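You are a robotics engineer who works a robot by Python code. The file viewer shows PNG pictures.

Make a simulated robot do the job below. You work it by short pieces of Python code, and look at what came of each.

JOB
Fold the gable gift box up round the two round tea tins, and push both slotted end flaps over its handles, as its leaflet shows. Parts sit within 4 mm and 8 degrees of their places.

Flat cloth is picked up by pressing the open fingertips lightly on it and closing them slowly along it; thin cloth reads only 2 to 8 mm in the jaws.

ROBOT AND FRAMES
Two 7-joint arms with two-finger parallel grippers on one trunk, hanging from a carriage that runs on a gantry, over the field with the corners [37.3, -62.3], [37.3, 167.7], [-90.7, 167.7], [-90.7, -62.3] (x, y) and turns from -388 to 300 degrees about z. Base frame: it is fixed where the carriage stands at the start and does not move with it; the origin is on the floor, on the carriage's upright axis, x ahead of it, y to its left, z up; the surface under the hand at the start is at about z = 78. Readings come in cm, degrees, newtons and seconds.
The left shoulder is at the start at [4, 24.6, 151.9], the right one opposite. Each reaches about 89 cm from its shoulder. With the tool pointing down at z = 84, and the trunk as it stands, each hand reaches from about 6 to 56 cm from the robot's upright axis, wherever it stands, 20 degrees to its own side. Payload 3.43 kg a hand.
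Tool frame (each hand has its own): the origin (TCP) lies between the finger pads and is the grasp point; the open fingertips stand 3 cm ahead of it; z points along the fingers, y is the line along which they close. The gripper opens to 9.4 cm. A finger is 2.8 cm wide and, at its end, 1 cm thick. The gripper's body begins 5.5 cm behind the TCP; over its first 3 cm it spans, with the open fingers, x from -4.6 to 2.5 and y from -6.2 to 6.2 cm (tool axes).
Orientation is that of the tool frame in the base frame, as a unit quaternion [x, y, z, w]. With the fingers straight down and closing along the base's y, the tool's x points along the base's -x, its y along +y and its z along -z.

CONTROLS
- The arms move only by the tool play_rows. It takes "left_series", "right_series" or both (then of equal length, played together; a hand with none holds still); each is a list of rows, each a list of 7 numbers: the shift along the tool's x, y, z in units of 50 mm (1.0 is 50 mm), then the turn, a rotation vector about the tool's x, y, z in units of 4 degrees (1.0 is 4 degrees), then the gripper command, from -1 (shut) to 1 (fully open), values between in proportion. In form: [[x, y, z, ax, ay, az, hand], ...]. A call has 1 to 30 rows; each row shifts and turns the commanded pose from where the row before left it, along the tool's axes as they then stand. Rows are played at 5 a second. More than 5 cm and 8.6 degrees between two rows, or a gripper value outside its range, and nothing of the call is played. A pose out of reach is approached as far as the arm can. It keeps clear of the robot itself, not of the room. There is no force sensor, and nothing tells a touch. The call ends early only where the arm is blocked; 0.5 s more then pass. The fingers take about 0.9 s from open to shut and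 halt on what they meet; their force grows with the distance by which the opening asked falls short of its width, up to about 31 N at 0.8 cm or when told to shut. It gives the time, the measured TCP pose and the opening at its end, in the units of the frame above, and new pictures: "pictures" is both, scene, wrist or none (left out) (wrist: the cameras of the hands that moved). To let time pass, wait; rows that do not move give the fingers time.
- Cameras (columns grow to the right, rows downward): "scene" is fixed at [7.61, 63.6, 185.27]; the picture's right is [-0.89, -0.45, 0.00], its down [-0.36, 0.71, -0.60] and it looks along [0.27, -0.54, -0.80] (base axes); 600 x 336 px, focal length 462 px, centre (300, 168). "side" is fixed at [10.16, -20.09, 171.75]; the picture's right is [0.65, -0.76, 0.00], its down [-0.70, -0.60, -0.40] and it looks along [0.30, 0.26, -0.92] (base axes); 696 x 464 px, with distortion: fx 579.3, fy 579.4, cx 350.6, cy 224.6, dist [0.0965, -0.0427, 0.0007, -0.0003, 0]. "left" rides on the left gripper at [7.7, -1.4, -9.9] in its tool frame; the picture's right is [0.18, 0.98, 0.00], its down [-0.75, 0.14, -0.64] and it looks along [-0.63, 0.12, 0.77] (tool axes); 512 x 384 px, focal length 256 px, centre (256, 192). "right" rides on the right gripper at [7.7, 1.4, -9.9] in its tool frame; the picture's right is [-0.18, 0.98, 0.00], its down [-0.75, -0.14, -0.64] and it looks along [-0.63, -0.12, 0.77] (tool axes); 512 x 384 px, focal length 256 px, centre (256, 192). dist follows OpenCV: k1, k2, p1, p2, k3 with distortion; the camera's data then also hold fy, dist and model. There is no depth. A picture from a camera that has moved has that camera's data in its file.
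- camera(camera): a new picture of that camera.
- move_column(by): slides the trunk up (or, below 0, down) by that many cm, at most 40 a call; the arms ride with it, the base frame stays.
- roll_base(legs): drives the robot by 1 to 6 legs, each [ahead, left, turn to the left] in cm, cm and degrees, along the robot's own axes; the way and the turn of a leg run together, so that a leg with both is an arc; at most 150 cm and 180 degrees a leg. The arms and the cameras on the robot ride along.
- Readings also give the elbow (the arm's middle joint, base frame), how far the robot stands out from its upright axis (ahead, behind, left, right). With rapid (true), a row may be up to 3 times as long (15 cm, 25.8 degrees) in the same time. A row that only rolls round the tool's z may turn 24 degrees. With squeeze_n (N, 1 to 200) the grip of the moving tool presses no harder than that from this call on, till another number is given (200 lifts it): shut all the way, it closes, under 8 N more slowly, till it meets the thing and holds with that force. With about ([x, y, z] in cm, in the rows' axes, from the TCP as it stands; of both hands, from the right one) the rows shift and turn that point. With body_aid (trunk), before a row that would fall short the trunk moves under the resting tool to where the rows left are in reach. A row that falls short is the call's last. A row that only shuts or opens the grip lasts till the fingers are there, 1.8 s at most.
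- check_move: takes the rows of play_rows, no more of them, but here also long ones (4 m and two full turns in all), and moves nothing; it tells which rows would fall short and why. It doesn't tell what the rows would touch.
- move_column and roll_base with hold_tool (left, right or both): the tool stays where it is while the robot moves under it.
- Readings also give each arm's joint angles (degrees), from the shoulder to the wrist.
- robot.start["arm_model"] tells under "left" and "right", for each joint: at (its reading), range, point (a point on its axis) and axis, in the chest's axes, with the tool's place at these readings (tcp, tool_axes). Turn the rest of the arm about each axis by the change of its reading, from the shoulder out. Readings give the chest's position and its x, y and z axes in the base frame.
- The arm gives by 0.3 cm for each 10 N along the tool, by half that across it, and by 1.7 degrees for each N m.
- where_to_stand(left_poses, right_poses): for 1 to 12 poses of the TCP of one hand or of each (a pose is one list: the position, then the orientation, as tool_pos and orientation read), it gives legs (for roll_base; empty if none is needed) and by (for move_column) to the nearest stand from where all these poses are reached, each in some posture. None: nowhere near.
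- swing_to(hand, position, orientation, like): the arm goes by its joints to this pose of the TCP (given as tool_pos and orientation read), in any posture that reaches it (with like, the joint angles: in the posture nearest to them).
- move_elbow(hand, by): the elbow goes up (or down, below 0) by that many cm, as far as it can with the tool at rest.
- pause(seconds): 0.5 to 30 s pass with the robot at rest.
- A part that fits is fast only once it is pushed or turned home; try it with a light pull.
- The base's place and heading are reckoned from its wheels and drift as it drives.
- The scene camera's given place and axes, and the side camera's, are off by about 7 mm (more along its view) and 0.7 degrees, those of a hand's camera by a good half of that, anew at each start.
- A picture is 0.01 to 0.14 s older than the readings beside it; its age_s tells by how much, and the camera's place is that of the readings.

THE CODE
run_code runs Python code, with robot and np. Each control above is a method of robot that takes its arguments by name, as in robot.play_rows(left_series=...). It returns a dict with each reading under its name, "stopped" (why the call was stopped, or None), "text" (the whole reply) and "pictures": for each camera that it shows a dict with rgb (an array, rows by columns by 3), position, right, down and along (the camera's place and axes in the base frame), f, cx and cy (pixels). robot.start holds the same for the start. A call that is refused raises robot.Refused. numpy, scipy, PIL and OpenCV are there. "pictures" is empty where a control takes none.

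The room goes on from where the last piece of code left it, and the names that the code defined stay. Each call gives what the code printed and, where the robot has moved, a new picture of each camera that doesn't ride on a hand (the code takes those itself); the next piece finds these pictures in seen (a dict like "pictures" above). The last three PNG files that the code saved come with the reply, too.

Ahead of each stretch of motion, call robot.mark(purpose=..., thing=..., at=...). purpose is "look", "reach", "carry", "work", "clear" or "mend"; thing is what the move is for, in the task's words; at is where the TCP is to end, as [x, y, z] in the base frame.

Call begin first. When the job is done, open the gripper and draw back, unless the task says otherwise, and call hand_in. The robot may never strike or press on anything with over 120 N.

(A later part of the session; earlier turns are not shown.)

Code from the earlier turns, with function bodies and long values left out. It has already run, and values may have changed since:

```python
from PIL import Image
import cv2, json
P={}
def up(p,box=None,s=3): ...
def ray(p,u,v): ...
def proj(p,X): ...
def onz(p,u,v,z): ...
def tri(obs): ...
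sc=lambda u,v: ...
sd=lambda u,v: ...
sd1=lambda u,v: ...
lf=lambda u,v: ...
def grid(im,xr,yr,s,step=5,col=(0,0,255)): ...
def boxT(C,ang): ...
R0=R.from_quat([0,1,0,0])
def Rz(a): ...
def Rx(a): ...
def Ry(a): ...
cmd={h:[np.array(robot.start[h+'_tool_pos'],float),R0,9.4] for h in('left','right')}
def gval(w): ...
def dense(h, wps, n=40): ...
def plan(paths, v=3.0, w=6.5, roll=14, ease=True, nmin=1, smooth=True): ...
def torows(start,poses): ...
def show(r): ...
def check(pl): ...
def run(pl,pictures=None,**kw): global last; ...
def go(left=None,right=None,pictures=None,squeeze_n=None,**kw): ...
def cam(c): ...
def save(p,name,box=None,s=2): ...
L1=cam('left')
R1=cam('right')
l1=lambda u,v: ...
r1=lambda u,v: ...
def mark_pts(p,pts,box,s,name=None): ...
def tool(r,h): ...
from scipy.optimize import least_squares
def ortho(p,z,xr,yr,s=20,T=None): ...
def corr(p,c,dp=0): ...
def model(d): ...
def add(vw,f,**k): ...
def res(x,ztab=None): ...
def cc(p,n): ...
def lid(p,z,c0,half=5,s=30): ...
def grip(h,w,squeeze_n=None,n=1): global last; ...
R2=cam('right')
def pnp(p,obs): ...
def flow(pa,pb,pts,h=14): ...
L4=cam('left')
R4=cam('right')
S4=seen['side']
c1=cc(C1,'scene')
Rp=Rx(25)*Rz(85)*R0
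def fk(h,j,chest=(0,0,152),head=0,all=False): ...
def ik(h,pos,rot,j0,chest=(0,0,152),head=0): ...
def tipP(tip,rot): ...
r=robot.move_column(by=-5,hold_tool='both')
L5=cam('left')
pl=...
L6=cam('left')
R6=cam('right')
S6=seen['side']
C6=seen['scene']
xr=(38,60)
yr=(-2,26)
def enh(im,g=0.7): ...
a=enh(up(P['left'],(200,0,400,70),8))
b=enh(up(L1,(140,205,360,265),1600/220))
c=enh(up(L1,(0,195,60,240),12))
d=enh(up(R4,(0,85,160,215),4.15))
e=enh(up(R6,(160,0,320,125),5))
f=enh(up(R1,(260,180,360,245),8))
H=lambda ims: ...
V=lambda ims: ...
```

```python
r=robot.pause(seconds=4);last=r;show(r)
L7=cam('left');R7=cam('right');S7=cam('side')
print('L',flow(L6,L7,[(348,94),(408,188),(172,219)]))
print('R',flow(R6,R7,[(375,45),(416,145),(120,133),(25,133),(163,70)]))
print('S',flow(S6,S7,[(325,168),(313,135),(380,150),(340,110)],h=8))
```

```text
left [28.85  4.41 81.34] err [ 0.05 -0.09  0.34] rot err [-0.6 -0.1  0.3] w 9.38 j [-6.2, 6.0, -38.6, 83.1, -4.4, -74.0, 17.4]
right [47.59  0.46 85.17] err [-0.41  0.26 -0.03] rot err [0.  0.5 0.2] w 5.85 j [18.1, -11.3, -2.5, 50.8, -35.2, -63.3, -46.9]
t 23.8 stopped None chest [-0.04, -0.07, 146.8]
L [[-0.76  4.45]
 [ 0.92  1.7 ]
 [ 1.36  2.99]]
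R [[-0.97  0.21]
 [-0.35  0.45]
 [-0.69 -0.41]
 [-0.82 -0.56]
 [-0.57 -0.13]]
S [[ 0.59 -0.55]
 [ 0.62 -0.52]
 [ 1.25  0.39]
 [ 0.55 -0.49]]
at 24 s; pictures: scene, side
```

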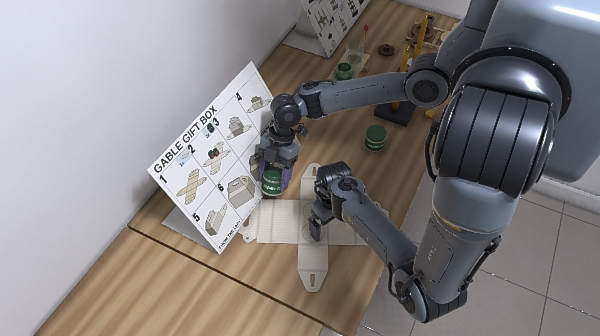

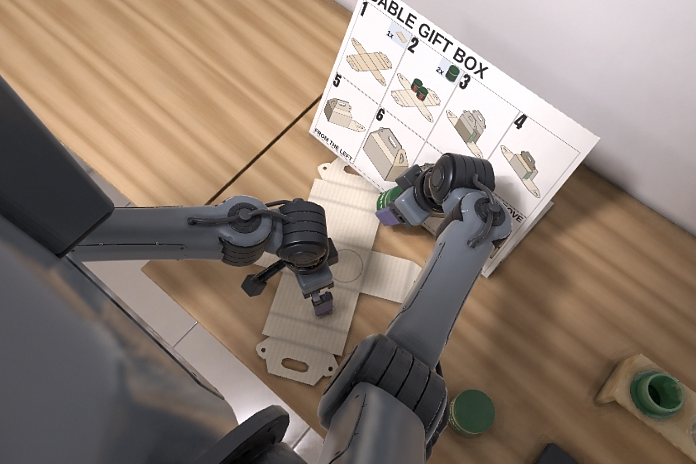

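```python
robot.mark(purpose='mend',thing='free the handle from the leaflet stand and push the stand back',at=[50,.7,85.2])
go(left=[((28.8,4.5,80.35),None),(None,None)],right=[(None,None),((50,.7,85.2),None)],v=.35)
L8=cam('left');R8=cam('right');S8=cam('side')
print('L',flow(L7,L8,[(348,98),(409,190),(173,222)]))
xr=(38,60);yr=(-2,26)
Image.fromarray(H([grid(ortho(cc(q,'side'),78.3,xr,yr,28),xr,yr,28,step=2) for q in (S7,S8)])).save('c.png')
```

```text
left [29.41  4.19 81.28] err [ 0.61 -0.31  0.93] rot err [-0.7 -0.5  0.8] w 9.32 j [-5.6, 5.7, -38.4, 82.5, -4.3, -73.5, 17.5]
right [49.24  0.96 85.11] err [-0.76  0.26 -0.09] rot err [0.  1.7 0.6] w 5.84 j [23.2, -11.7, -2.0, 43.3, -33.8, -62.1, -48.1]
t 26.3 stopped None chest [-0.03, -0.09, 146.79]
L [[ 1.94  9.4 ]
 [ 2.2   4.26]
 [-0.98 -0.08]]
at 26 s; pictures: scene, side, c.png
```

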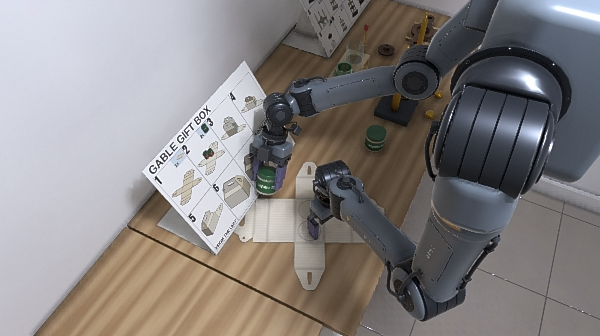

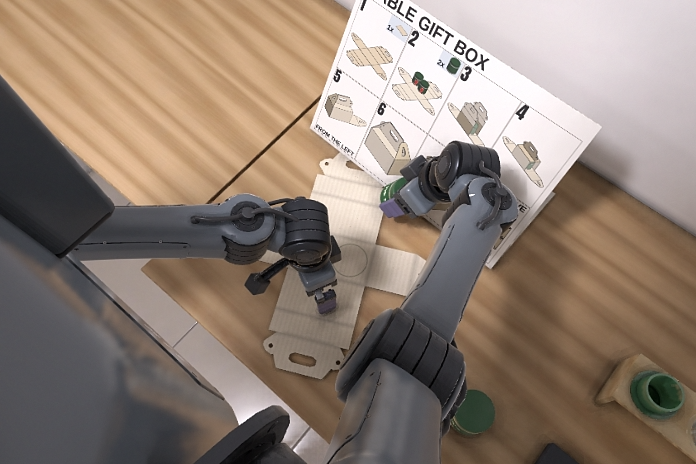

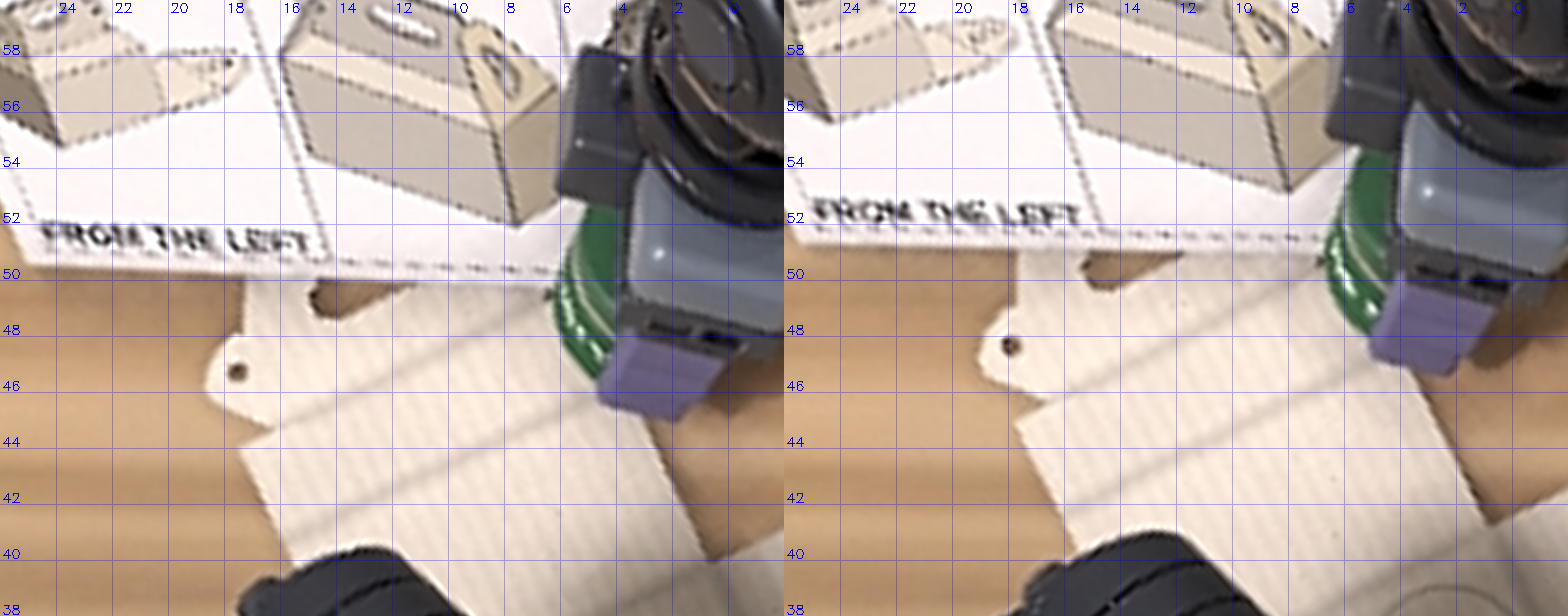

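```python
def gray(p): return cv2.cvtColor(np.asarray(p['rgb'],np.uint8),cv2.COLOR_RGB2GRAY).astype(np.float32)
from scipy.ndimage import map_coordinates, gaussian_filter
def rigidfit(pa,pb,W,c,x0):
    ga,gb=gaussian_filter(gray(pa),.8),gaussian_filter(gray(pb),.8)
    def hp(g): return g-gaussian_filter(g,4)
    ga,gb=hp(ga),hp(gb)
    uv=proj(pa,W)-.5; A=map_coordinates(ga,[uv[:,1],uv[:,0]],order=1)
    def f(x):
        W2=Rz(x[2]).apply(W-c)+c+[x[0],x[1],0]; uv=proj(pb,W2)-.5
        return map_coordinates(gb,[uv[:,1],uv[:,0]],order=1)*x[3]-A
    s=least_squares(f,np.r_[x0,1],loss='soft_l1',f_scale=4,diff_step=1e-3,x_scale=[.1,.1,.2,.1]);return s.x
s6,s8=cc(S6,'side'),cc(S8,'side')
c=np.array([50,10,0.])
# leaflet plane in S6
BL=np.array([50.4,25.0,78.5]);BR=np.array([48.7,-17.1,78.5]);e=(BR-BL)/np.linalg.norm(BR-BL);n=np.array([-e[1],e[0],0]);upv=n*.5+np.array([0,0,.866])
Wl=np.array([BL+e*a+upv*b for a in np.arange(.5,41,.15) for b in np.arange(.3,27,.15) if (a<16 or b>19)])
Tb6=boxT((33.2,5.1),25.8)
Wb=Tb6(np.array([[v,l,78.3] for v in np.arange(-21.5,18,.12) for l in np.arange(-7.5,7.8,.12) if (v<-11 and l>-4) or (v>13 and l>3)]))
np.set_printoptions(precision=3)
print('leaflet',rigidfit(s6,s8,Wl,c,[1.2,.5,.8]))
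print('blank  ',rigidfit(s6,s8,Wb,c,[1.2,.5,.8]))
np.set_printoptions(precision=2)
```

```text
leaflet [1.257 0.435 1.332 0.999]
blank   [1.268 0.451 1.42  1.005]
at 26 s; pictures: none, as the robot has not moved
```

```python
robot.mark(purpose='mend',thing='leaflet stand and blank, back to their first place',at=[53.1,1.2,85.2])
pa=plan({'left':[((29.0,4.4,81.4),None)],'right':[((49.8,.8,85.2),None)]},v=.4,ease=False)
for h in pa: sv={k:list(v) for k,v in cmd.items()}
def chain(*stages):
    sv={k:list(v) for k,v in cmd.items()};out={}
    hs=set(h for st,_ in stages for h in st)
    for st,kw in stages:
        pl=plan(st,**kw);n=len(next(iter(pl.values())))
        for h in hs:
            seg=pl[h] if h in pl else [list(cmd[h])]*n
            out.setdefault(h,[]).extend(seg);cmd[h]=list(seg[-1])
    cmd.update(sv);return out
Rv=Rz(90)*R0
pl=chain(({'left':[((29.0,4.4,81.5),None)],'right':[((49.8,.8,85.2),None)]},dict(v=.4,ease=False)),
 ({'left':[((29,6,84.5),None),((30,16,88),Rz(-8)*R0)],'right':[((50.8,.9,85.2),None),((53.1,1.2,85.2),None)]},dict(v=2.2)),
 ({'left':[((32,23,90),Rz(10)*R0),((34,30,90),Rz(26)*R0)],'right':[((47,2.5,86.5),Rx(15)*Rz(87)*R0),((37.3,8.4,86.5),Rv)]},dict(v=2.8)))
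print(len(pl['left']));check(pl);run(pl)
R9=cam('right');save(R9,'r.png');st9=last
```

```text
20
every row is in reach
left [33.94 29.99 89.99] err [-0.06 -0.01 -0.01] rot err [-0.2  0.1 -0.1] w 9.41 j [-14.2, -3.0, 10.2, 102.6, 0.4, -88.2, 14.9]
right [37.38  8.43 86.49] err [ 0.08  0.03 -0.01] rot err [-0.1 -0.1  0.3] w 5.86 j [17.0, -8.0, -45.5, 61.1, -30.1, -77.0, -15.0]
t 31.2 stopped None chest [-0.03, -0.08, 146.78]
at 31 s; pictures: scene, side, r.png
```

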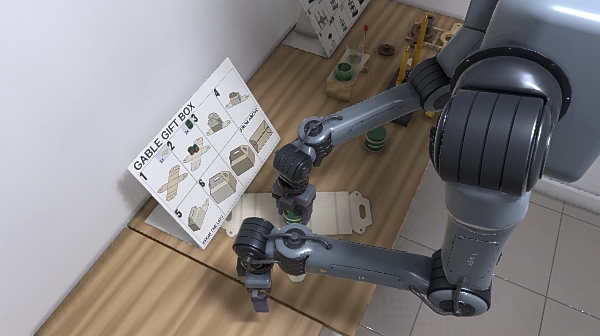

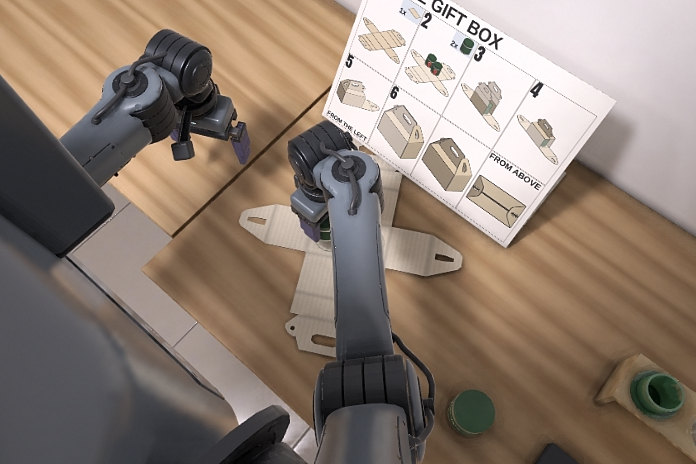

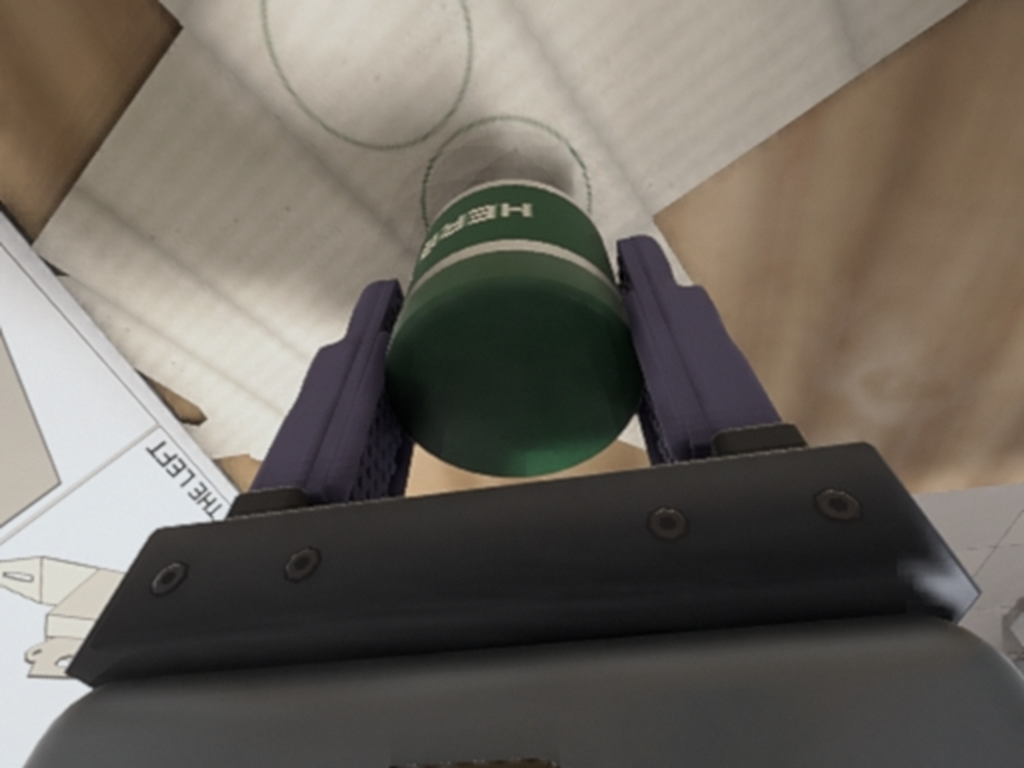

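```python
MOUNT={}
for h in('left','right'):
    r=robot.camera(camera=h);p=r['pictures'][h];t,q=tool(r,h)
    MOUNT[h]=dict(position=q.inv().apply(p['position']-t),**{k:q.inv().apply(p[k]) for k in('right','down','along')})
    print(h,MOUNT[h],t)
def wc(p,h,pos=None,rot=None):
    pos=cmd[h][0] if pos is None else pos; rot=cmd[h][1] if rot is None else rot
    q=dict(p);q['position']=pos+rot.apply(MOUNT[h]['position'])
    for k in('right','down','along'): q[k]=rot.apply(MOUNT[h][k])
    return cc(q,h)
ZB=78.3
def ringfit(p,z,c0,r0,mode='ridge',ang=(0,360),rng=.6):
    g=gaussian_filter(gray(p),.6) if mode=='ridge' else gaussian_filter((lambda a:a[...,1]-a[...,0])(np.asarray(p['rgb'],float)),.6)
    c=np.array(c0,float);rad=r0
    for it in range(3):
        pts=[]
        for a in np.radians(np.arange(ang[0],ang[1],4)):
            d=np.array([np.cos(a),np.sin(a)]);rs=rad+np.linspace(-rng,rng,61)/(1+it)
            W=np.c_[c+rs[:,None]*d,np.full(61,z)];uv=proj(p,W)-.5
            if uv.min()<1 or uv[:,0].max()>g.shape[1]-2 or uv[:,1].max()>g.shape[0]-2: continue
            v=map_coordinates(g,[uv[:,1],uv[:,0]],order=1)
            v=v-np.linspace(v[0],v[-1],61) if mode=='ridge' else np.gradient(v)
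            pts.append(W[np.argmin(v),:2])
        pts=np.array(pts)
        s=least_squares(lambda x:np.linalg.norm(pts-x[:2],axis=1)-x[2],[*c,rad],loss='cauchy',f_scale=.03);c,rad=s.x[:2],s.x[2]
    return c,round(rad,3),round(float(np.median(abs(s.fun))),3)
r9=wc(R9,'right')
xr=(28,48);yr=(-4,16)
Image.fromarray(H([grid(ortho(r9,ZB,xr,yr,40),xr,yr,40,step=1),grid(ortho(r9,87.4,xr,yr,40),xr,yr,40,step=1)])).save('o.png')
print(ringfit(r9,ZB,(37.4,8.2),3,ang=(170,370)))
print(ringfit(r9,ZB,(40.5,2.4),3,ang=(0,200)))
print(ringfit(r9,87.4,(37.3,8.4),2.95,mode='edge',ang=(20,160)))
```

```text
Traceback (most recent call last):
  File "code24", line 4, in <module>
    r=robot.camera(camera=h);p=r['pictures'][h];t,q=tool(r,h)
                                                    ~~~~^^^^^
  File "code8", line 8, in tool
    def tool(r,h): return np.array(r[h+'_tool_pos']),R.from_quat(r[h+'_orientation'])
                                   ~^^^^^^^^^^^^^^^
KeyError: 'left_tool_pos'
at 31 s; pictures: none, as the robot has not moved
```

```python
MOUNT={}
for h,sg in(('left',-1),('right',1)):
    p=P[h];MOUNT[h]=dict(position=np.array([7.7,1.43*sg,-9.9]),**{k:R0.inv().apply(p[k]) for k in('right','down','along')})
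def wc(p,h,pos=None,rot=None):
    pos=cmd[h][0] if pos is None else pos; rot=cmd[h][1] if rot is None else rot
    q=dict(p);q['position']=pos+rot.apply(MOUNT[h]['position'])
    for k in('right','down','along'): q[k]=rot.apply(MOUNT[h][k])
    return cc(q,h)
ZB=78.3
def ringfit(p,z,c0,r0,mode='ridge',ang=(0,360),rng=.6):
    g=gaussian_filter(gray(p),.6) if mode=='ridge' else gaussian_filter((lambda a:a[...,1]-a[...,0])(np.asarray(p['rgb'],float)),.6)
    c=np.array(c0,float);rad=r0
    for it in range(3):
        pts=[]
        for a in np.radians(np.arange(ang[0],ang[1],4)):
            d=np.array([np.cos(a),np.sin(a)]);rs=rad+np.linspace(-rng,rng,61)/(1+it)
            W=np.c_[c+rs[:,None]*d,np.full(61,z)];uv=proj(p,W)-.5
            if uv.min()<1 or uv[:,0].max()>g.shape[1]-2 or uv[:,1].max()>g.shape[0]-2: continue
            v=map_coordinates(g,[uv[:,1],uv[:,0]],order=1)
            v=v-np.linspace(v[0],v[-1],61) if mode=='ridge' else np.gradient(v)
            pts.append(W[np.argmin(v),:2])
        pts=np.array(pts)
        s=least_squares(lambda x:np.linalg.norm(pts-x[:2],axis=1)-x[2],[*c,rad],loss='cauchy',f_scale=.03);c,rad=s.x[:2],s.x[2]
    return c,round(rad,3),round(float(np.median(abs(s.fun))),3)
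r9=wc(R9,'right')
xr=(28,48);yr=(-4,16)
Image.fromarray(H([grid(ortho(r9,ZB,xr,yr,40),xr,yr,40,step=1),grid(ortho(r9,87.4,xr,yr,40),xr,yr,40,step=1)])).save('o.png')
print(ringfit(r9,ZB,(37.4,8.2),3,ang=(170,370)))
print(ringfit(r9,ZB,(40.5,2.4),3,ang=(0,200)))
r2=wc(R2,'right',np.array([40.05,-16.55,82.9]),R0)
print('tin in hand',ringfit(r2,83.8,(40.05,-16.55),2.95,mode='edge',ang=(-50,50)), ringfit(r2,78.15,(40.05,-16.55),2.9,mode='edge',ang=(120,240)))
print('tin before',ringfit(wc(R1,'right',np.array([40.1,-16.73,92.05]),R0),83.8,(40.05,-16.55),2.95,mode='edge',ang=(-110,110)))
```

```text
(array([37.53,  7.55]), np.float64(2.971), 0.013)
(array([40.22,  2.59]), np.float64(2.673), 0.114)
tin in hand (array([ 40.14, -16.75]), np.float64(2.965), 0.014) (array([ 40.27, -16.75]), np.float64(3.055), 0.007)
tin before (array([ 39.96, -16.59]), np.float64(2.937), 0.016)
at 31 s; pictures: o.png
```

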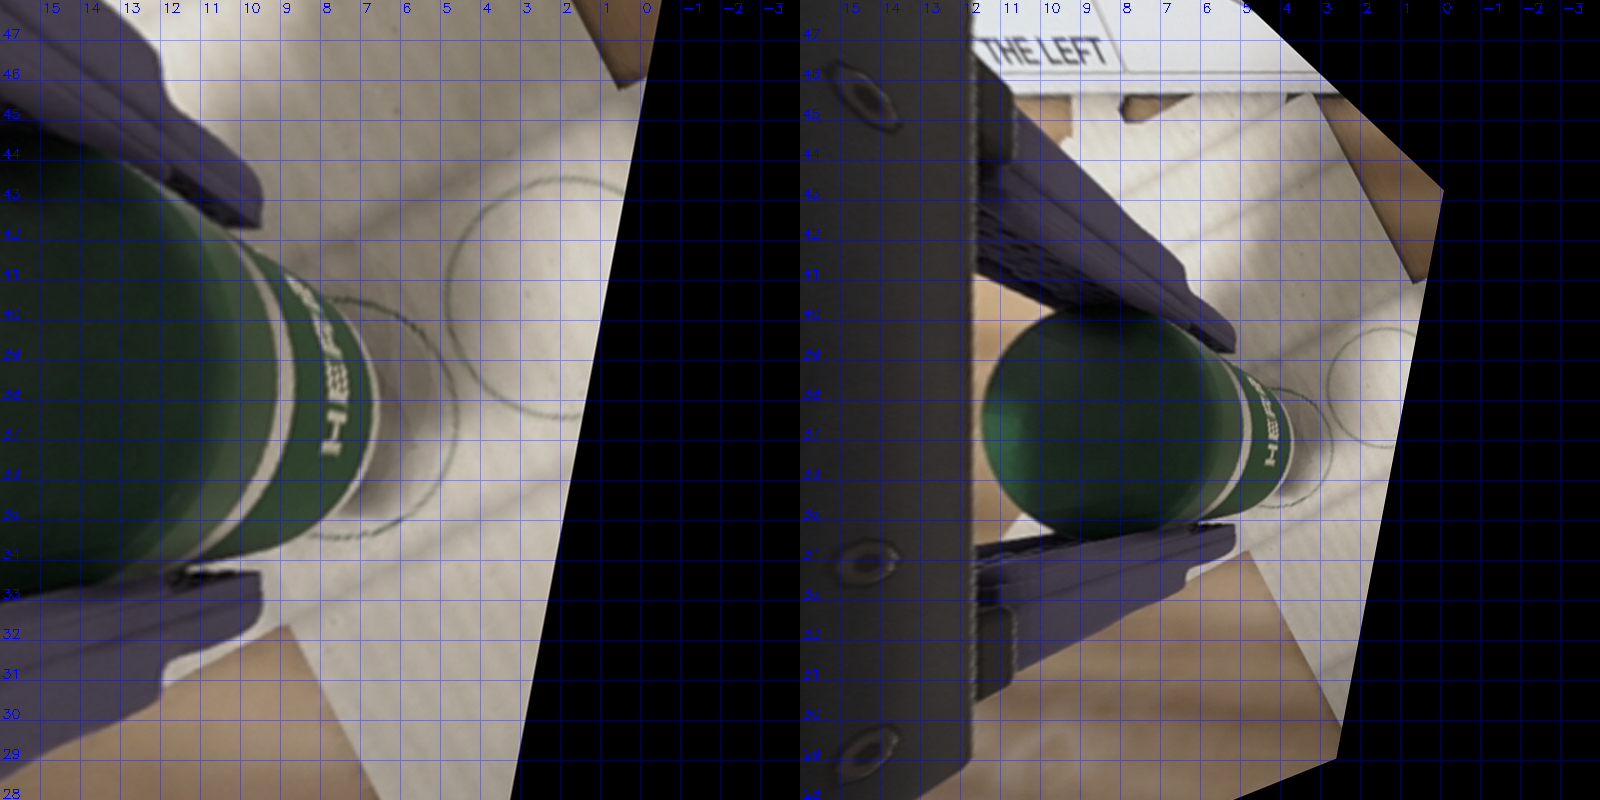

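```python
MOUNT['left']['position']=np.array([7.65,-1.51,-9.8]);MOUNT['right']['position']=np.array([7.73,1.56,-9.89])
r9=wc(R9,'right');ring=ringfit(r9,ZB,(37.4,7.5),3,ang=(170,370));print(ring,ringfit(r9,ZB,(40.4,1.8),3,ang=(0,200)))
print('neighbour kit',onz(c1,374,113,79),onz(c1,405,124,79),onz(c1,395,108,81))
robot.mark(purpose='carry',thing='first tea tin',at=[37.35,7.47,83.03])
go(right=[((37.35,7.47,84.2),Rv),((37.35,7.47,83.03),Rv)],v=1.0)
R10=cam('right');save(R10,'r0.png')
robot.mark(purpose='clear',thing='first tea tin',at=[37.35,7.47,88.5])
grip('right',7.8)
robot.mark(purpose='reach',thing='second tea tin',at=[28.8,-27.6,82.9])
pl=plan({'right':[((37.35,7.47,88.3),Rv),((36.5,2,90.5),Rz(85)*R0,8.2),((29.3,-24,89.5),Rz(52)*R0),((28.8,-27.6,87.5),Rz(45)*R0)]},v=3.5)
check(pl);run(pl)
R11=cam('right');save(R11,'r.png');S11=cam('side')
r11=wc(R11,'right');print(ringfit(r11,83.8,(28.8,-27.6),2.95,mode='edge',ang=(-60,150)))
save(S11,'s.png',(270,170,430,290),7)
```

```text
(array([37.4 ,  7.52]), np.float64(2.969), 0.013) (array([40.41,  1.81]), np.float64(2.979), 0.012)
neighbour kit [ 33.54 -39.37  79.  ] [ 23.16 -39.28  79.  ] [ 27.94 -42.47  81.  ]
left [33.95 29.99 90.  ] err [-0.05 -0.01  0.  ] rot err [-0.2  0.2 -0.2] w 9.41 j [-14.2, -2.9, 10.1, 102.6, 0.4, -88.2, 14.9]
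right [37.38  7.49 83.1 ] err [0.03 0.02 0.07] rot err [-0.1 -0.1  0.3] w 5.86 j [18.8, -7.8, -48.4, 54.1, -27.2, -70.4, -16.1]
t 32.7 stopped None chest [-0.02, -0.08, 146.79]
left [33.96 29.99 90.01] err [-0.04 -0.01  0.01] rot err [-0.2  0.2 -0.2] w 9.41 j [-14.2, -2.9, 10.1, 102.6, 0.4, -88.2, 14.9]
right [37.31  7.62 82.89] err [-0.04  0.15 -0.14] rot err [-0.  -0.2  0.3] w 7.86 j [19.0, -7.9, -48.5, 53.6, -27.0, -70.0, -16.2]
t 33.8 stopped None chest [-0.02, -0.08, 146.77]
every row is in reach
left [33.96 30.01 90.01] err [-0.04  0.01  0.01] rot err [-0.2  0.2 -0.2] w 9.41 j [-14.2, -2.9, 10.1, 102.6, 0.4, -88.2, 14.9]
right [ 28.85 -27.45  87.47] err [ 0.05  0.15 -0.03] rot err [ 0.1  0.  -0.2] w 8.14 j [-20.9, 1.5, 10.7, 103.4, -38.2, -81.4, -16.4]
t 37.0 stopped None chest [-0.02, -0.07, 146.78]
(array([ 28.88, -27.7 ]), np.float64(2.935), 0.014)
at 38 s; pictures: scene, side, r0.png, r.png, s.png
```

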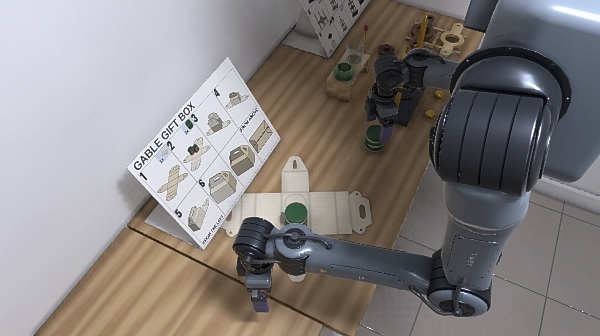

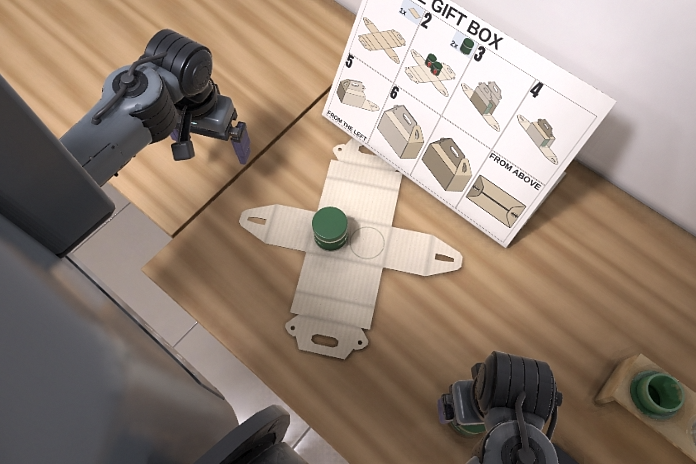

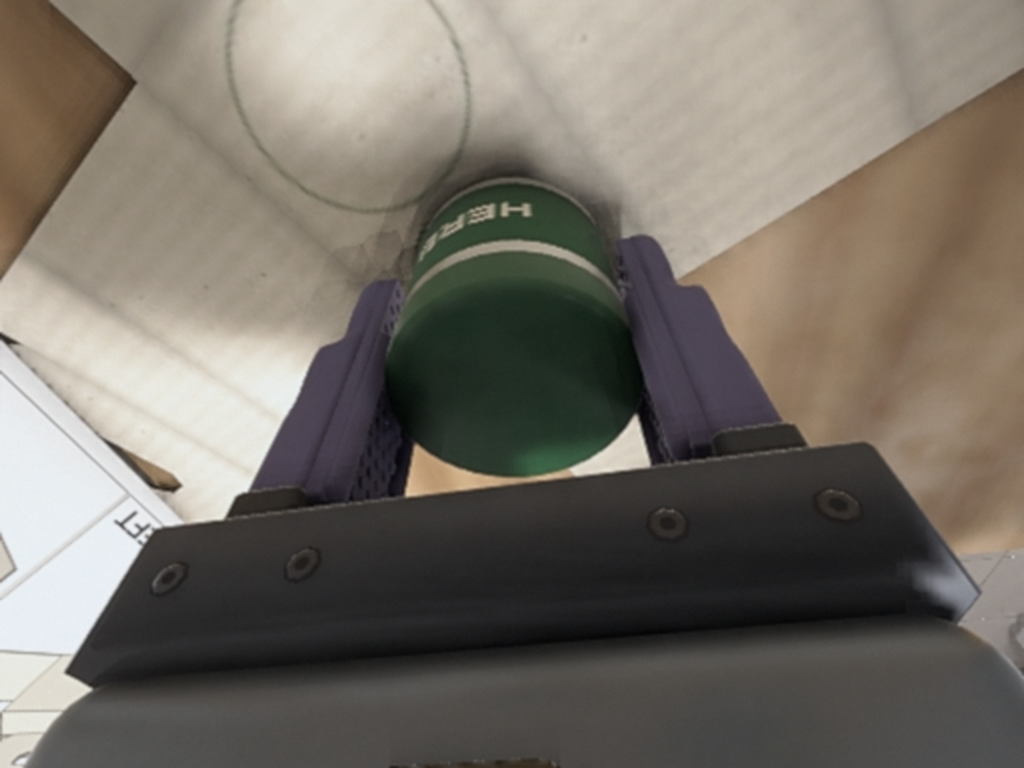

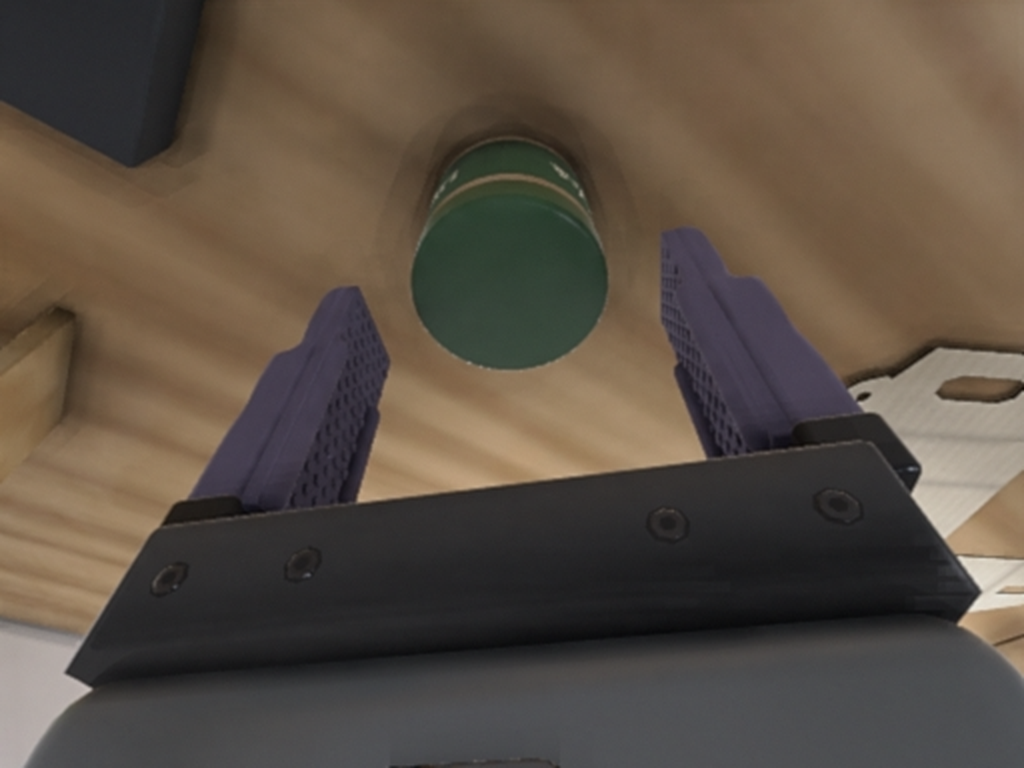

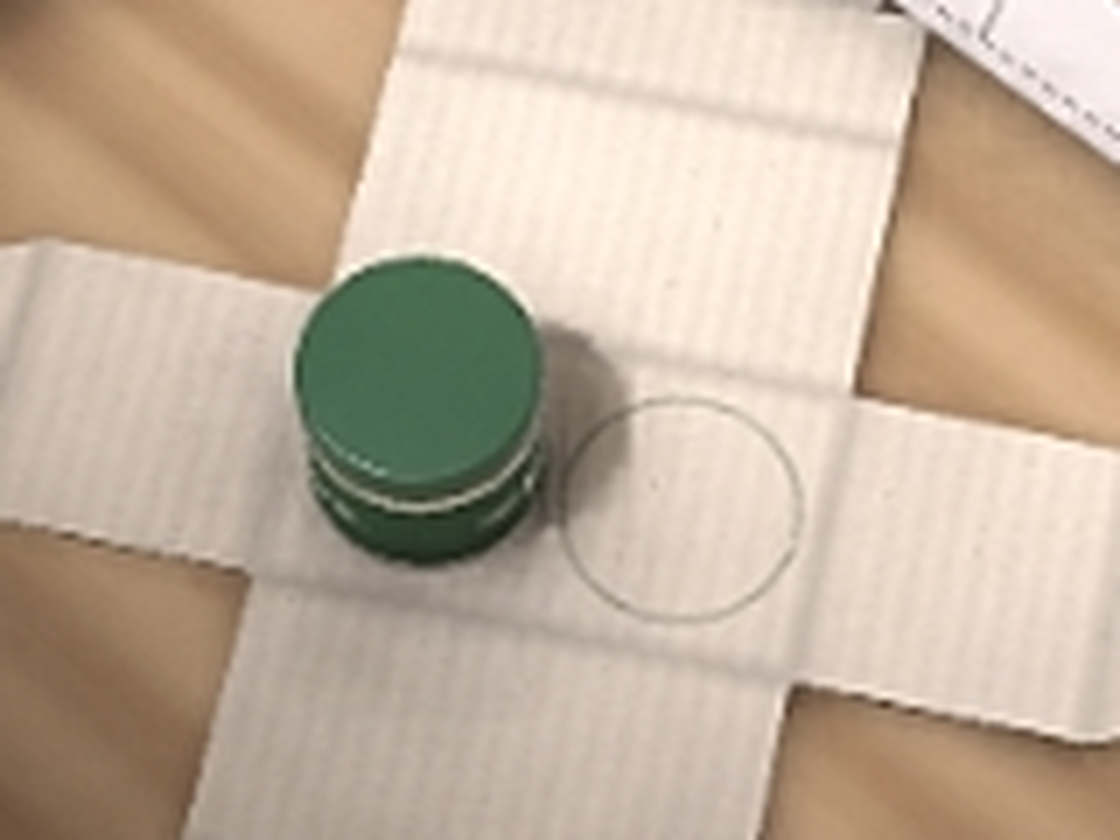

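```python
go(right=[((28.87,-27.66,82.9),None,7.4)],v=2.0)
grip('right',0,15)
robot.mark(purpose='carry',thing='second tea tin',at=[40.38,1.77,83.03])
Rw=Rz(100)*R0
pl=plan({'right':[((29.3,-26.8,85.5),Rz(48)*R0),((39.5,-3.5,86),Rz(96)*R0),((40.5,1.3,84.6),Rw)]},v=3.3)
check(pl);run(pl)
R12=cam('right');save(R12,'r.png');r12=wc(R12,'right')
print('tin',ringfit(r12,85.5,(40.5,1.3),2.95,mode='edge',ang=(50,150)))
print('ring',ringfit(r12,ZB,(40.4,1.8),2.97,ang=(225,335),rng=.3))
r10=wc(R10,'right',np.array([37.35,7.47,83.03]),Rv);print('ring from R10',ringfit(r10,ZB,(40.4,1.8),2.97,rng=.4), 'tin1',ringfit(r10,83.93,(37.4,7.5),2.95,mode='edge',ang=(40,140)))
```

```text
left [33.96 29.99 90.01] err [-0.04 -0.01  0.01] rot err [-0.2  0.2 -0.2] w 9.41 j [-14.2, -2.9, 10.1, 102.6, 0.4, -88.2, 14.9]
right [ 28.98 -27.64  82.87] err [ 0.11  0.02 -0.03] rot err [ 0.1  0.1 -0.2] w 7.45 j [-19.1, 8.1, 3.5, 94.2, -32.0, -73.1, -14.6]
t 42.3 stopped None chest [-0.02, -0.08, 146.78]
left [33.95 29.99 90.  ] err [-0.05 -0.01  0.  ] rot err [-0.2  0.2 -0.2] w 9.41 j [-14.2, -2.9, 10.1, 102.6, 0.4, -88.2, 14.9]
right [ 28.97 -27.65  82.87] err [ 0.1   0.01 -0.03] rot err [ 0.1  0.1 -0.2] w 5.84 j [-19.1, 8.1, 3.5, 94.2, -32.0, -73.1, -14.6]
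t 43.3 stopped None chest [-0.02, -0.08, 146.78]
every row is in reach
left [33.98 30.03 90.02] err [-0.02  0.03  0.02] rot err [-0.1  0.1 -0.2] w 9.41 j [-14.2, -2.9, 10.0, 102.6, 0.4, -88.2, 14.9]
right [40.53  1.28 84.49] err [ 0.03 -0.02 -0.11] rot err [-0. -0. -0.] w 5.84 j [16.8, -2.3, -39.3, 61.8, -33.2, -73.9, -29.4]
t 46.1 stopped None chest [-0.01, -0.06, 146.78]
tin (array([40.29,  1.86]), np.float64(2.611), 0.066)
ring (array([40.45,  1.69]), np.float64(2.889), 0.017)
ring from R10 (array([40.46,  1.73]), np.float64(2.946), 0.009) tin1 (array([37.39,  7.45]), np.float64(2.976), 0.017)
at 46 s; pictures: scene, side, r.png
```

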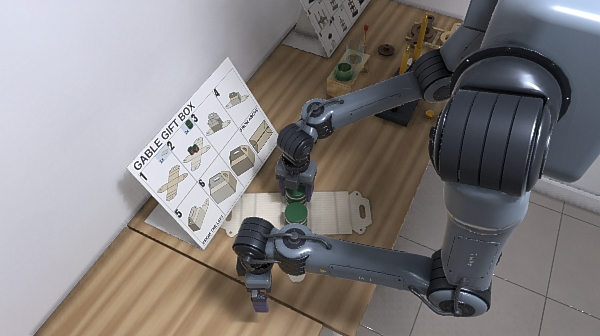

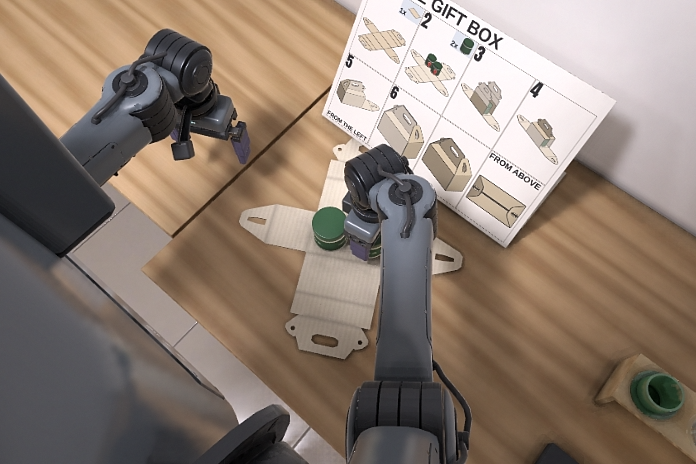

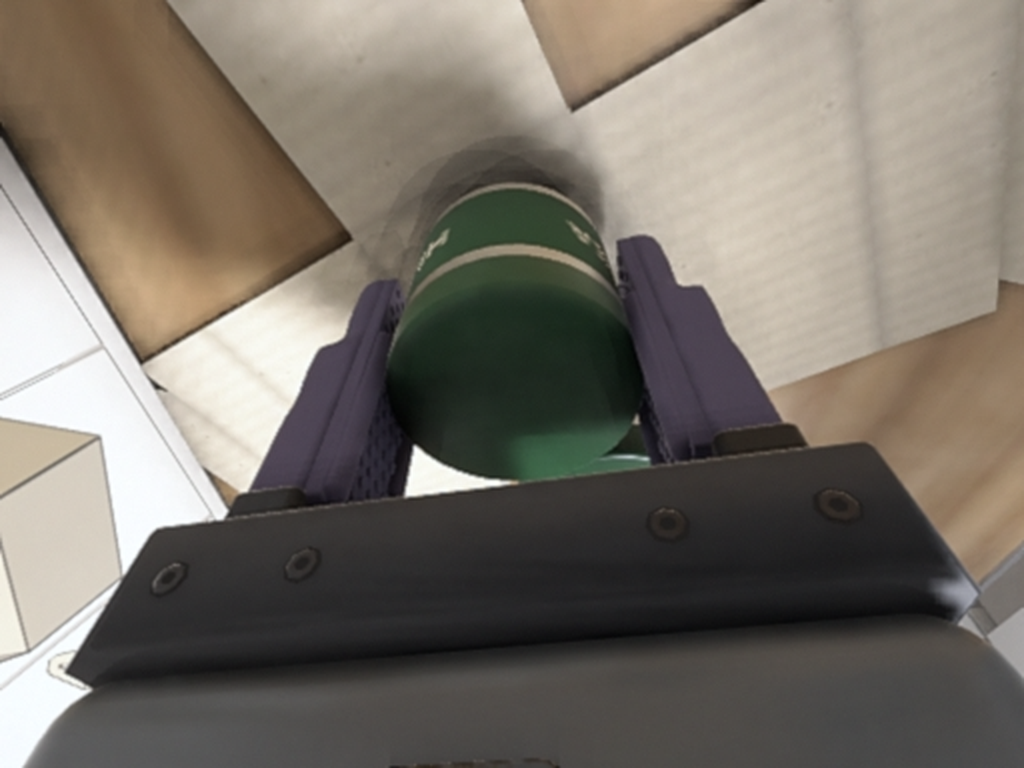

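```python
go(right=[((40.44,1.68,83.03),Rw)],v=.7)
robot.mark(purpose='clear',thing='second tea tin',at=[40.44,1.68,88.5])
grip('right',7.8)
BC=np.array([38.92,4.64]);BA=27.8;ZT=78.15
def B(v,l,h): return boxT(BC,BA)(np.array([v,l,ZT+h],float))
def Bi(X): d=Rz(-BA).apply(np.array(X)-[BC[0],BC[1],ZT]);return d
def BR_(r): return Rz(BA)*r*R0     # r: turn in box axes (x=v, y=l)
def at(point,rot,off): return np.array(point)-rot.apply(off)
EL=np.array([0,4.71,3.])
rl=BR_(Rx(-2.5))
print(rl.apply([0,0,1]),rl.apply(EL))
rr=BR_(Rx(12)*Rz(90))
robot.mark(purpose='reach',thing='far long wall of the box',at=list(at(B(9.6,7.3,.0),rl,EL)))
pl=plan({'right':[((40.44,1.68,88),Rw),(B(0,-8,10),BR_(Rx(6)*Rz(82)),6.5),(at(B(0,-11.8,3),rr,[-1.4,0,3]),rr,5.2),(at(B(0,-11.8,.6),rr,[1.4,0,3]),rr,5.2)],
 'left':[((35.5,28,90),None),((39.5,22,88),rl),(at(B(9.6,8.2,4),rl,EL),rl),(at(B(9.6,7.4,.5),rl,EL),rl)]},v=2.6)
check(pl);run(pl)
L13=cam('left');R13=cam('right');save(L13,'l.png');save(R13,'r.png')
l13=wc(L13,'left');xr=(-4,22);yr=(-10,14)
Image.fromarray(grid(ortho(l13,ZB,xr,yr,40,boxT(BC,BA)),xr,yr,40,step=1)).save('o.png')
```

```text
left [33.94 29.96 89.99] err [-0.06 -0.04 -0.01] rot err [-0.2  0.2 -0.2] w 9.41 j [-14.2, -2.9, 10.1, 102.6, 0.4, -88.2, 14.9]
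right [40.48  1.75 83.09] err [0.04 0.07 0.06] rot err [ 0.1  0.1 -0. ] w 5.85 j [18.4, -3.1, -41.3, 57.4, -31.1, -70.7, -29.9]
t 50.3 stopped None chest [-0.03, -0.1, 146.8]
left [33.96 29.99 90.01] err [-0.04 -0.01  0.01] rot err [-0.2  0.2 -0.2] w 9.41 j [-14.2, -2.9, 10.1, 102.6, 0.4, -88.2, 14.9]
right [40.53  1.74 82.94] err [ 0.09  0.06 -0.09] rot err [ 0.1  0.1 -0. ] w 7.87 j [18.5, -3.1, -41.5, 56.9, -30.9, -70.4, -30.0]
t 51.0 stopped None chest [-0.02, -0.08, 146.77]
[ 0.02 -0.04 -1.  ] [-2.13  4.05 -3.2 ]
every row is in reach
left [46.28 11.57 82.  ] err [ 0.19 -0.05  0.15] rot err [-0.2 -0.   0.2] w 9.41 j [10.6, -7.5, -11.4, 61.0, 9.5, -71.0, 31.5]
right [44.15 -5.09 82.05] err [0.07 0.05 0.07] rot err [-0.1  0.1 -0. ] w 5.25 j [22.0, -0.4, -23.7, 47.9, -46.6, -61.7, -52.8]
t 54.1 stopped None chest [-0.02, -0.08, 146.78]
at 54 s; pictures: scene, side, l.png, r.png, o.png
```

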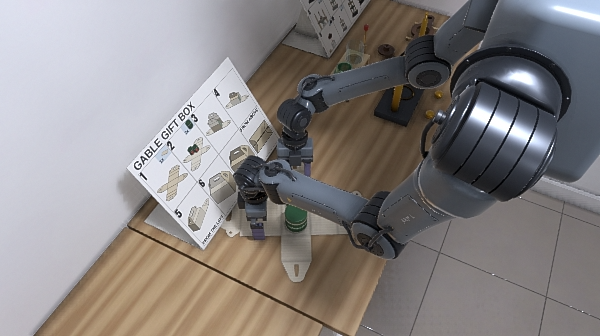

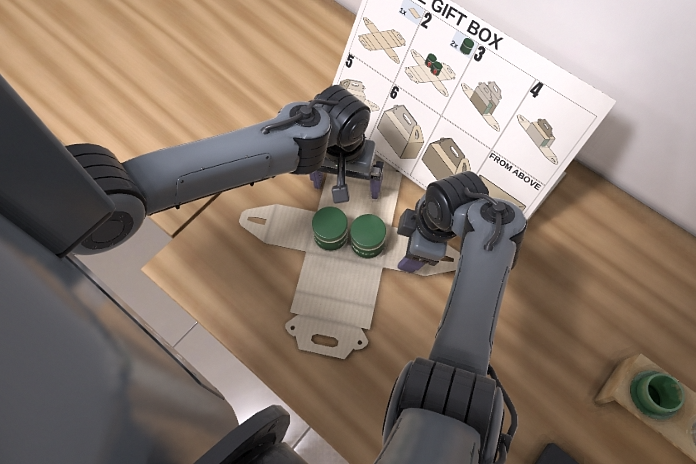

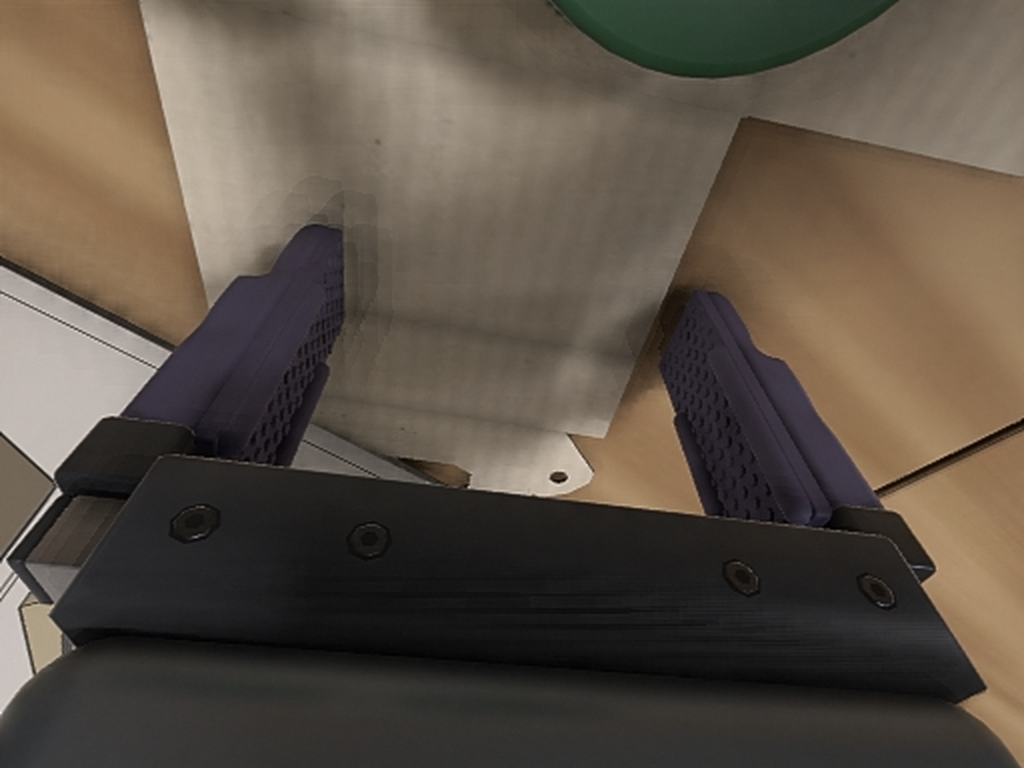

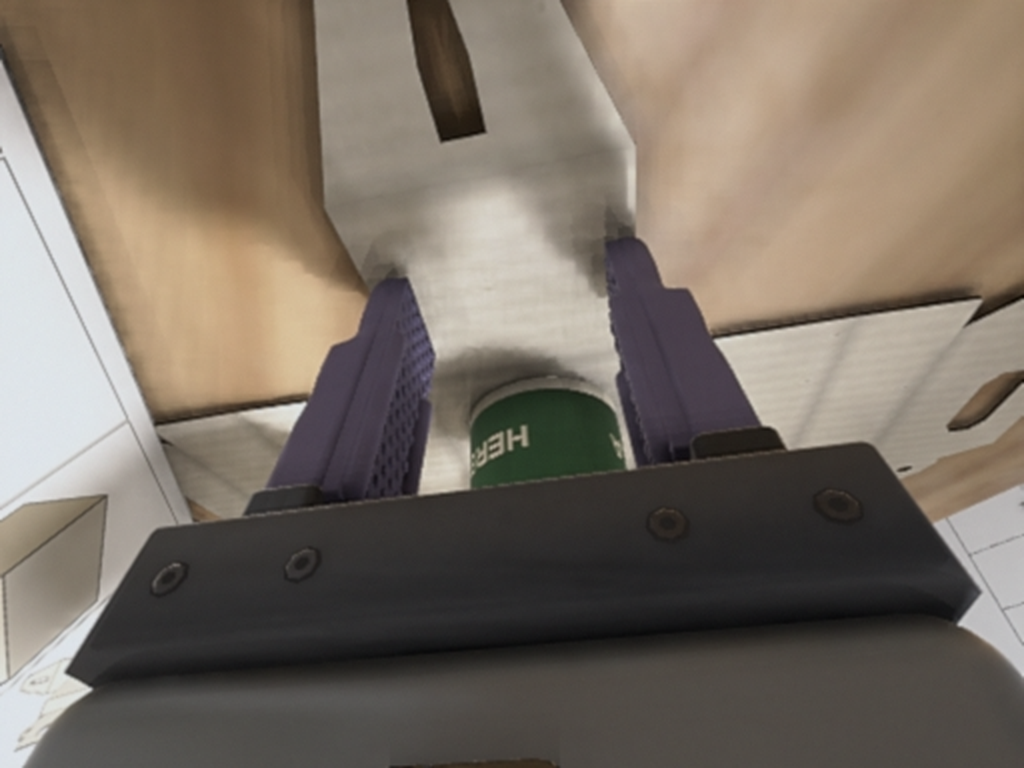

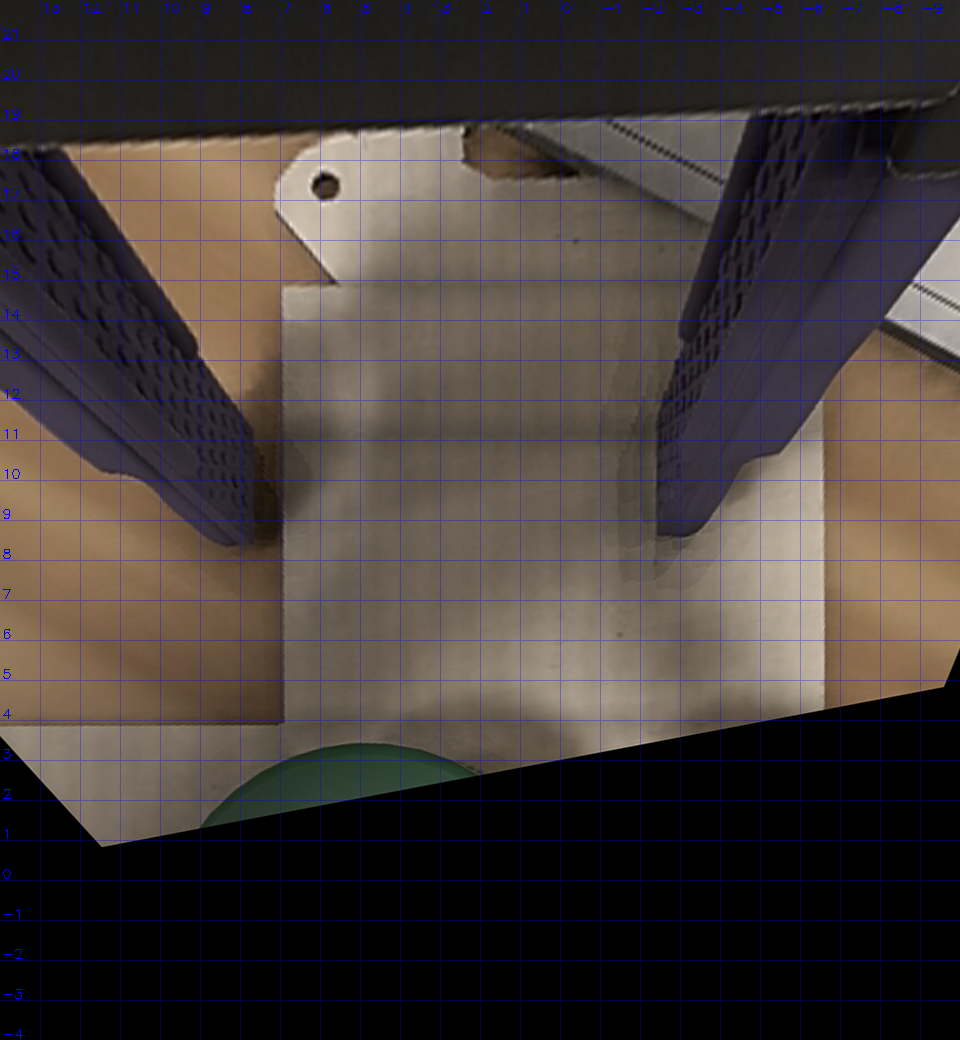

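```python
def hingeF(v,l,h,al,v0=3.9,h0=.1):
    d=Ry(-al).apply([v-v0,0,h-h0]);return B(v0+d[0],l,h0+d[2])
def Lfar(al,l,h=0.,tilt=2.5):
    rot=BR_(Ry(-al)*Rx(-tilt));return [at(hingeF(9.6,l,h,al),rot,EL),rot,9.4]
def sat(p):
    a=np.asarray(p['rgb'],float);return (a[...,0]-a[...,2])/(a.sum(-1)+1)
def samp(img,p,W):
    uv=proj(p,np.array(W))-.5;return map_coordinates(img,[uv[:,1],uv[:,0]],order=1)
def edge_score(p,al):
    s=sat(p);best=0
    for l in np.arange(6.5,7.15,.05):
        vs=np.arange(5,8,.2)
        best=max(best,np.min(samp(s,p,[hingeF(v,l+.12,.15,al) for v in vs])-samp(s,p,[hingeF(v,l-.12,.15,al) for v in vs])))
    return round(best,3)
print('flat score',edge_score(l13,0),edge_score(l13,16))
S13=cam('side')
robot.mark(purpose='work',thing='far long wall of the box',at=list(Lfar(50,6.4)[0]))
pin=[at(B(0,-11.8,-.15),rr,[1.4,0,3]),rr,5.2]
Ls=[Lfar(0,7.3,.15),Lfar(0,7.2,-.08),Lfar(0,7.0,-.08),Lfar(0,6.8,-.08),Lfar(0,6.68,-.08),Lfar(0,6.65,-.08),Lfar(1.5,6.63,-.04),Lfar(4,6.6),Lfar(8,6.58),Lfar(12.5,6.56),Lfar(16,6.55)]
Rs=[[at(B(0,-11.8,.2),rr,[1.4,0,3]),rr,5.2]]+[pin]*(len(Ls)-1)
L2s=[Lfar(a,6.55-(a-16)*.005,0,2.5+(a-16)*.08) for a in(19,24,30,36,42,47,50)]
check({'left':Ls+L2s})
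r=run({'left':Ls,'right':Rs},pictures='wrist')
L14=r['pictures']['left'];S14=cam('side');l14=wc(L14,'left')
sc0,sc1=edge_score(l14,0),edge_score(l14,16)
mv=flow(S13,S14,[(537,95),(481,57),(545,145)],h=8);print(sc0,sc1,mv)
save(L14,'l.png');save(S14,'s.png',(230,90,480,300),5)
if sc1>.02 and sc1>sc0 and np.abs(mv).max()<2:
    r=run({'left':L2s},pictures='wrist');L15=r['pictures']['left'];save(L15,'l2.png')
```

```text
flat score 0.094 0.014
every row is in reach
left [45.43 10.33 82.82] err [-0.11 -0.03  0.02] rot err [-0.   0.  -0.1] w 9.41 j [5.3, -1.8, -29.2, 69.1, 23.3, -61.7, 34.9]
right [44.26 -5.18 81.5 ] err [ 0.18 -0.04  0.27] rot err [-0.1  0.  -0.1] w 5.22 j [22.6, -0.5, -24.6, 46.1, -45.2, -60.4, -53.7]
t 56.7 stopped None chest [-0.02, -0.1, 146.78]
0 0 [[ 0.17 -0.12]
 [ 0.23 -0.22]
 [ 0.1  -0.07]]
at 57 s; pictures: scene, side, l.png, s.png
```

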